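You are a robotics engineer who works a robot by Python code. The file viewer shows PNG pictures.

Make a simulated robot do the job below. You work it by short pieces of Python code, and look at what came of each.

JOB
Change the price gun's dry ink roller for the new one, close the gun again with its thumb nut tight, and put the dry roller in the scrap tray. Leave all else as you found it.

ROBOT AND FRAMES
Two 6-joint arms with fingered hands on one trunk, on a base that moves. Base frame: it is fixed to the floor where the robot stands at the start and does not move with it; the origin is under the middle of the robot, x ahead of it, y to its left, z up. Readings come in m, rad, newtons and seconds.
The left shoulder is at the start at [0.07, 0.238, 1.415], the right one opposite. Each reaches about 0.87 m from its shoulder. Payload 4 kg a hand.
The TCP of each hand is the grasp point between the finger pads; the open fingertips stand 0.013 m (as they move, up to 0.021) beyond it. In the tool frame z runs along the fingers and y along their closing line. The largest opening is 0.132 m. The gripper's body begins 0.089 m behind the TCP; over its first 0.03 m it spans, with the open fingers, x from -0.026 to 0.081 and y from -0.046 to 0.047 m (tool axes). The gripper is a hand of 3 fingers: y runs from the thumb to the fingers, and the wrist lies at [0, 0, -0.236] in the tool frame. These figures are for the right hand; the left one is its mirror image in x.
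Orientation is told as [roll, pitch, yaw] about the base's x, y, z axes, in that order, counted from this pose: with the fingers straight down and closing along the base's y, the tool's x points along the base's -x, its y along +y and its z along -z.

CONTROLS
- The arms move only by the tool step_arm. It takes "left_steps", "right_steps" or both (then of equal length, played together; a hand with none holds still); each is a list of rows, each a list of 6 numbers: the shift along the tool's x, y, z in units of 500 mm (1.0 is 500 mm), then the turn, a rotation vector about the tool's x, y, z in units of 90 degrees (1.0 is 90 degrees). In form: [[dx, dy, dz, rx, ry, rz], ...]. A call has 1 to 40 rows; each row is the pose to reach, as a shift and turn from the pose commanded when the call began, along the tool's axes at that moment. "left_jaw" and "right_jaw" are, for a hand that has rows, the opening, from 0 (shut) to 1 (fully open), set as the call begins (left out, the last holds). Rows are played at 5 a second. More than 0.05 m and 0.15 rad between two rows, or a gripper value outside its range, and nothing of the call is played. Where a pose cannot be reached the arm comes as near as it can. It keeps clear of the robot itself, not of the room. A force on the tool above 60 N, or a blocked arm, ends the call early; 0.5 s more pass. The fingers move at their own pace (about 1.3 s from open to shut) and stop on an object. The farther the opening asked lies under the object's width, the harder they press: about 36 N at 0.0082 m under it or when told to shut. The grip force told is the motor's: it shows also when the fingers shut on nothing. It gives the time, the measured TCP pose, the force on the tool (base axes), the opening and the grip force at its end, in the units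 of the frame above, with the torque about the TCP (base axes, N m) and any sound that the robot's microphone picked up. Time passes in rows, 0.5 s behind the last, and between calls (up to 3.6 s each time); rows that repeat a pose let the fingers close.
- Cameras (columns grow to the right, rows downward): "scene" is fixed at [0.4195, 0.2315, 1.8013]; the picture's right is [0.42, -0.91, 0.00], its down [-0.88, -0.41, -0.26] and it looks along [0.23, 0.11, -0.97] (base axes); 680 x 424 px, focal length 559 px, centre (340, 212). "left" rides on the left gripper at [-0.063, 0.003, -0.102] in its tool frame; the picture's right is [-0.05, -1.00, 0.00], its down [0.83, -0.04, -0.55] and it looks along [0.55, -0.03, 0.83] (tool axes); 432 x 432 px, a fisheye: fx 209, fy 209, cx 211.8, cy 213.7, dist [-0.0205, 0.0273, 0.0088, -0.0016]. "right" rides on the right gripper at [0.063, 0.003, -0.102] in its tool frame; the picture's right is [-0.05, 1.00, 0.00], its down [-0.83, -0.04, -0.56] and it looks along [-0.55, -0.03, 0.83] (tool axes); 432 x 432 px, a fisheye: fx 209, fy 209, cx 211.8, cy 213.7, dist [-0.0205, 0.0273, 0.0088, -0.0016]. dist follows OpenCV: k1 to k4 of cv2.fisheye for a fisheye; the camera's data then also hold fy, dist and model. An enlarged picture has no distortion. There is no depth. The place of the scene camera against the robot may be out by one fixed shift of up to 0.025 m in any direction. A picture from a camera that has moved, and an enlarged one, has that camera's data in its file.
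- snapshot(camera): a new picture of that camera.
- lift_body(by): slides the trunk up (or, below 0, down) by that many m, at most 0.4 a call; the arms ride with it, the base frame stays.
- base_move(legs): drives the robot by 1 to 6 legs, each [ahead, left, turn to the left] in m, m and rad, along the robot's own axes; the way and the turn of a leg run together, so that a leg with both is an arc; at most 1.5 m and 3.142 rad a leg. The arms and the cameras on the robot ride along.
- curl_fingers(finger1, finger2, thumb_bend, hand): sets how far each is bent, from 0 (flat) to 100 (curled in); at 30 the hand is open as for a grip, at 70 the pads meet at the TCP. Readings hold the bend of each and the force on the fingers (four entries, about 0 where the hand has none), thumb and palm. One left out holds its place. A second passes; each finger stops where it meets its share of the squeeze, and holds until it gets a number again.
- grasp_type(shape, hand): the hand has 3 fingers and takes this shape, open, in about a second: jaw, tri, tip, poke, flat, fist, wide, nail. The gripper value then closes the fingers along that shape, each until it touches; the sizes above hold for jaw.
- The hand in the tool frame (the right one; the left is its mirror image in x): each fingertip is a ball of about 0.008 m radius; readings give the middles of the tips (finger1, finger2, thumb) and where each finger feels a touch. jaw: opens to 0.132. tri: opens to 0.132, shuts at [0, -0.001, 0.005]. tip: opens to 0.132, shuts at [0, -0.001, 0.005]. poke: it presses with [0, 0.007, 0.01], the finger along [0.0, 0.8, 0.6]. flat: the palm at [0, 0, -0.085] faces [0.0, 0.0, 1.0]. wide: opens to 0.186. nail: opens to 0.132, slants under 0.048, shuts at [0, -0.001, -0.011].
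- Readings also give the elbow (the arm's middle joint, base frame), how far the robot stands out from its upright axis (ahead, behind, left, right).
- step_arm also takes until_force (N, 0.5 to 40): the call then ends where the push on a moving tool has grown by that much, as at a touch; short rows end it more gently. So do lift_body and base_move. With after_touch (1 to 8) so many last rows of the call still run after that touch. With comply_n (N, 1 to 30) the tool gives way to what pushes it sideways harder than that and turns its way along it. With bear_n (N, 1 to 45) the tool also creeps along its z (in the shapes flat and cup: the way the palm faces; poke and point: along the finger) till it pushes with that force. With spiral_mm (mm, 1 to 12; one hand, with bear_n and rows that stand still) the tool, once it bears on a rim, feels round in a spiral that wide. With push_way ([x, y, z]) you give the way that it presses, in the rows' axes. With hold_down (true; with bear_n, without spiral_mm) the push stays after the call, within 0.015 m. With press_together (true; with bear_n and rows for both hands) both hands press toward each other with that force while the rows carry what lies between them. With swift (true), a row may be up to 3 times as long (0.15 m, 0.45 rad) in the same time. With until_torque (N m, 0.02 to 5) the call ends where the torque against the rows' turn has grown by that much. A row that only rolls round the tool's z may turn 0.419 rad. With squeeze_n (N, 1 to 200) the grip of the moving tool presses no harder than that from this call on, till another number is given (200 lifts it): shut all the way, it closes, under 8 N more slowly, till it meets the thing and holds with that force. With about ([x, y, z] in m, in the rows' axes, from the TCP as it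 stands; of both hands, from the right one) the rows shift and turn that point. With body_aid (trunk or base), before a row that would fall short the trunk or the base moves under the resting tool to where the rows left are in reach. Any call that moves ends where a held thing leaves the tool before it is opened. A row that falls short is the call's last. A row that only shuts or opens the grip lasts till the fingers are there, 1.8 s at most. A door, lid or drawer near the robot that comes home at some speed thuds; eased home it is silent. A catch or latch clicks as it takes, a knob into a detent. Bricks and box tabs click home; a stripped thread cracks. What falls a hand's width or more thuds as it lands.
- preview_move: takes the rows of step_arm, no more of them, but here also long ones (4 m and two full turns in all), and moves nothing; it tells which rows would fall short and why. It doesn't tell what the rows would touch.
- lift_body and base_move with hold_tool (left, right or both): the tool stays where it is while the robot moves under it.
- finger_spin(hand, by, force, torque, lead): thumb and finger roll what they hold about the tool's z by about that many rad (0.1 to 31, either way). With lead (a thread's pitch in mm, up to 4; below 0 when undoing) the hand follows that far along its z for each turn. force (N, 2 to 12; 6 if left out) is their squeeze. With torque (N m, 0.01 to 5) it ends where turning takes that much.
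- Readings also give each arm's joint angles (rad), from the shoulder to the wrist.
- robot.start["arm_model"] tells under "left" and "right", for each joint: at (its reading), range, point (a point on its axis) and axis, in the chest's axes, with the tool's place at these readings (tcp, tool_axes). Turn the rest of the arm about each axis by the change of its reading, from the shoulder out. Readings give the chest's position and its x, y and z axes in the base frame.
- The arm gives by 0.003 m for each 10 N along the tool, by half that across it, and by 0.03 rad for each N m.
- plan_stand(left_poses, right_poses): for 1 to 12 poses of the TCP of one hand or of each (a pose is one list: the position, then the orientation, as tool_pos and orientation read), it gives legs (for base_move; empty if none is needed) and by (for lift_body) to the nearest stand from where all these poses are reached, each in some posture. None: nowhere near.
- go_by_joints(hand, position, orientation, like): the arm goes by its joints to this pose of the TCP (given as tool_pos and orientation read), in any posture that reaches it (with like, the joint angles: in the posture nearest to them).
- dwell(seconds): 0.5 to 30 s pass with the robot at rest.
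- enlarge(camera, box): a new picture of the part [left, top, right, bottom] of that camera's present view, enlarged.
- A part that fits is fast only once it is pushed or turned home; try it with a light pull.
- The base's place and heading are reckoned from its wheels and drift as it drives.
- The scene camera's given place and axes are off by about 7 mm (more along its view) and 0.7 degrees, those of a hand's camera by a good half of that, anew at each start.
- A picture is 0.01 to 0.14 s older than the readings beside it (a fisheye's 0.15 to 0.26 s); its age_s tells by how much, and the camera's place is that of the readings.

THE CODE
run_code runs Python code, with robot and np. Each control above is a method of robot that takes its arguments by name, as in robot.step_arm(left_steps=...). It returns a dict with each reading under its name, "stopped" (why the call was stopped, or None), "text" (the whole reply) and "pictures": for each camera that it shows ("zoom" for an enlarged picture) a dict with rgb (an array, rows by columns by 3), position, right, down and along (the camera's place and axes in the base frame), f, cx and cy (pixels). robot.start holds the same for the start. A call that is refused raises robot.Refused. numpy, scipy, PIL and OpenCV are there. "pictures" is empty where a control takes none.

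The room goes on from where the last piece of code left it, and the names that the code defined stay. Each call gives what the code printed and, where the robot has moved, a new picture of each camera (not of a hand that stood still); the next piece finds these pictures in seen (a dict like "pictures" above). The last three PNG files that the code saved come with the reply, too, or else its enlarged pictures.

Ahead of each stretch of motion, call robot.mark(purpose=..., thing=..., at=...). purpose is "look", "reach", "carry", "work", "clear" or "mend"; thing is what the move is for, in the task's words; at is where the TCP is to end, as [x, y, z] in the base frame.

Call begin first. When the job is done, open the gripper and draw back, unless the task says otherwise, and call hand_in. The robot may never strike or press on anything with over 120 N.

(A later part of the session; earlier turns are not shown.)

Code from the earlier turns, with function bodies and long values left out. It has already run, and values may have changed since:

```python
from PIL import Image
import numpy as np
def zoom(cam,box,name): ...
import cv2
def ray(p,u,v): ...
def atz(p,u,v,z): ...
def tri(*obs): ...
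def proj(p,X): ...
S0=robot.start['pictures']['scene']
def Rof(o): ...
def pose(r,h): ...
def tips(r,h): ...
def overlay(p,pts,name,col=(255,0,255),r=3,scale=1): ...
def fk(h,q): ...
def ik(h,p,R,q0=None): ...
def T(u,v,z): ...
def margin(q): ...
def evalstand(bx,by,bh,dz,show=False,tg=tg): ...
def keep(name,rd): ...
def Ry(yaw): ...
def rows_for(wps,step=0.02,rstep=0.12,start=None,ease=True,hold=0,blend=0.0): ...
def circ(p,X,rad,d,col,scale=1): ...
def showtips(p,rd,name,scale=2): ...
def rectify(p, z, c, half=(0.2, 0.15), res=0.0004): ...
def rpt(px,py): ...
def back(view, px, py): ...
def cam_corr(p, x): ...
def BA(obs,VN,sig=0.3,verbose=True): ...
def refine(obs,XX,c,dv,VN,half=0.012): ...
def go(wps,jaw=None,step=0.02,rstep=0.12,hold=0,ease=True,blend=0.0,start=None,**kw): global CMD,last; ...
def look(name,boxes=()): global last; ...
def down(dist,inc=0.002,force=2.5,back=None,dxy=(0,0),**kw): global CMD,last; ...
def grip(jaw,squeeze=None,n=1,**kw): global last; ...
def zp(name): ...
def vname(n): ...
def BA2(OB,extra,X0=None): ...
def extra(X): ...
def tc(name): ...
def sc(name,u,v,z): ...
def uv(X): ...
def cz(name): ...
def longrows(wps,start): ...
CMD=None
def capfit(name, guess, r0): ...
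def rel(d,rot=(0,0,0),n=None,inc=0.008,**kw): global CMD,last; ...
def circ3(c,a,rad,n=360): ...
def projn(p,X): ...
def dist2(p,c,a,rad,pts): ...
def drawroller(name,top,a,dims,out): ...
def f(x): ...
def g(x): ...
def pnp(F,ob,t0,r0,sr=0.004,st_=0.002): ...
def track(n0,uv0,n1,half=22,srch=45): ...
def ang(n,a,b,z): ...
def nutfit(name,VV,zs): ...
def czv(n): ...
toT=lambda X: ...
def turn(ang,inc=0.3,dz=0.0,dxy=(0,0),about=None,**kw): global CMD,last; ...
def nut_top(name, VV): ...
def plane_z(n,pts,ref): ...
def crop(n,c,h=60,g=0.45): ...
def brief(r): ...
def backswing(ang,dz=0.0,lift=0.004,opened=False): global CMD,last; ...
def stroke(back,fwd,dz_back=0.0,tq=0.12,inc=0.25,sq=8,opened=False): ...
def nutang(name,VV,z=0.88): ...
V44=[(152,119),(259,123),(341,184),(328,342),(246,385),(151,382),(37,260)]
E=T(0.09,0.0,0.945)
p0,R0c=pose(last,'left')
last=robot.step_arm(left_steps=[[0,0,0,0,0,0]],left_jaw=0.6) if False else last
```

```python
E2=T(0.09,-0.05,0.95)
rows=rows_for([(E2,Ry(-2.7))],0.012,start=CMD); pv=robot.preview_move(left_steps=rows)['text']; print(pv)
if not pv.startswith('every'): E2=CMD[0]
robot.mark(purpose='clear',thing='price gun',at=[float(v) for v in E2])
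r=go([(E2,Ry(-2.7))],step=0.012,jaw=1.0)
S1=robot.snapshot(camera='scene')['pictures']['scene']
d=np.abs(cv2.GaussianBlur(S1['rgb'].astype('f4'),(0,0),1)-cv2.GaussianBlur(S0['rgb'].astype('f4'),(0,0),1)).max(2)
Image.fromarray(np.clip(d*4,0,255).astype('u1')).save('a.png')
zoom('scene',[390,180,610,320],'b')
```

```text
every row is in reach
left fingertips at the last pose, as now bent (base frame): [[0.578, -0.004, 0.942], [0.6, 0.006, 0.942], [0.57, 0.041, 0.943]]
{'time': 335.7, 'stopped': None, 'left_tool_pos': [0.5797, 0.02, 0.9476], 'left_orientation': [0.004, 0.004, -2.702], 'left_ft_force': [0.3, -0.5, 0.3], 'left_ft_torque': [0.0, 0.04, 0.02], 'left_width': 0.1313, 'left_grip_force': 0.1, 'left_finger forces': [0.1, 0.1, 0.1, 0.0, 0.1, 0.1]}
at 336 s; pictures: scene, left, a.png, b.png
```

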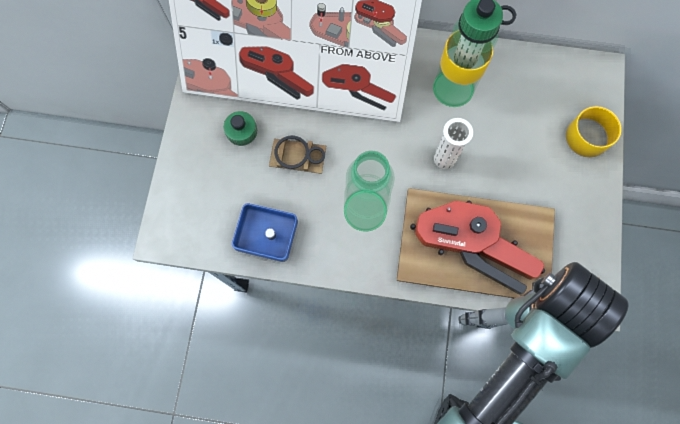

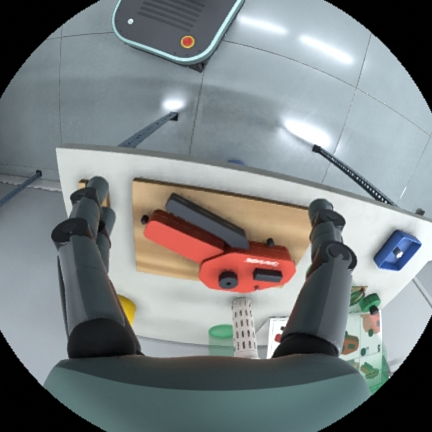

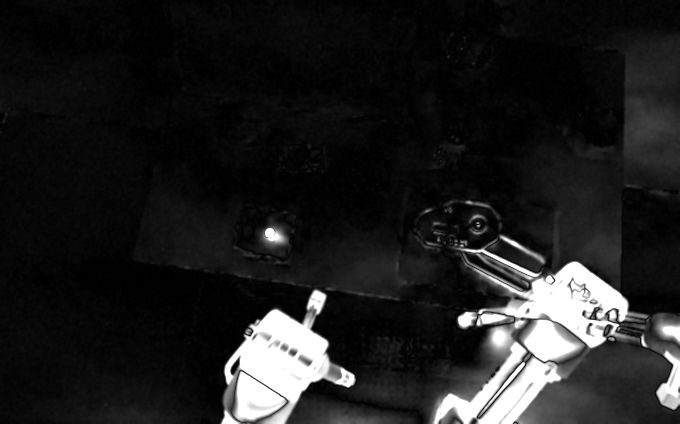

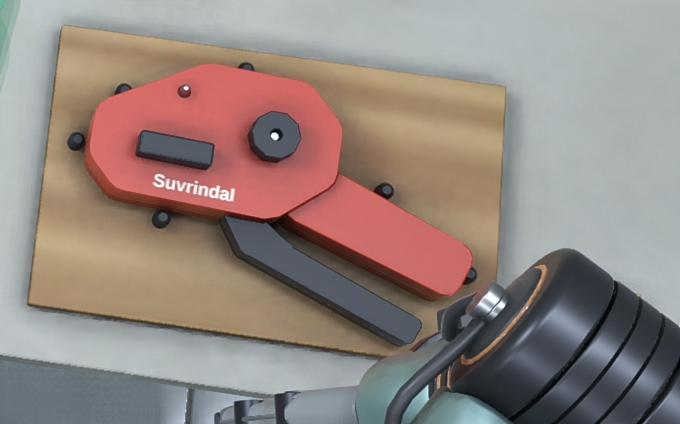

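Request:
hand_in()

```text
Handed in.
```

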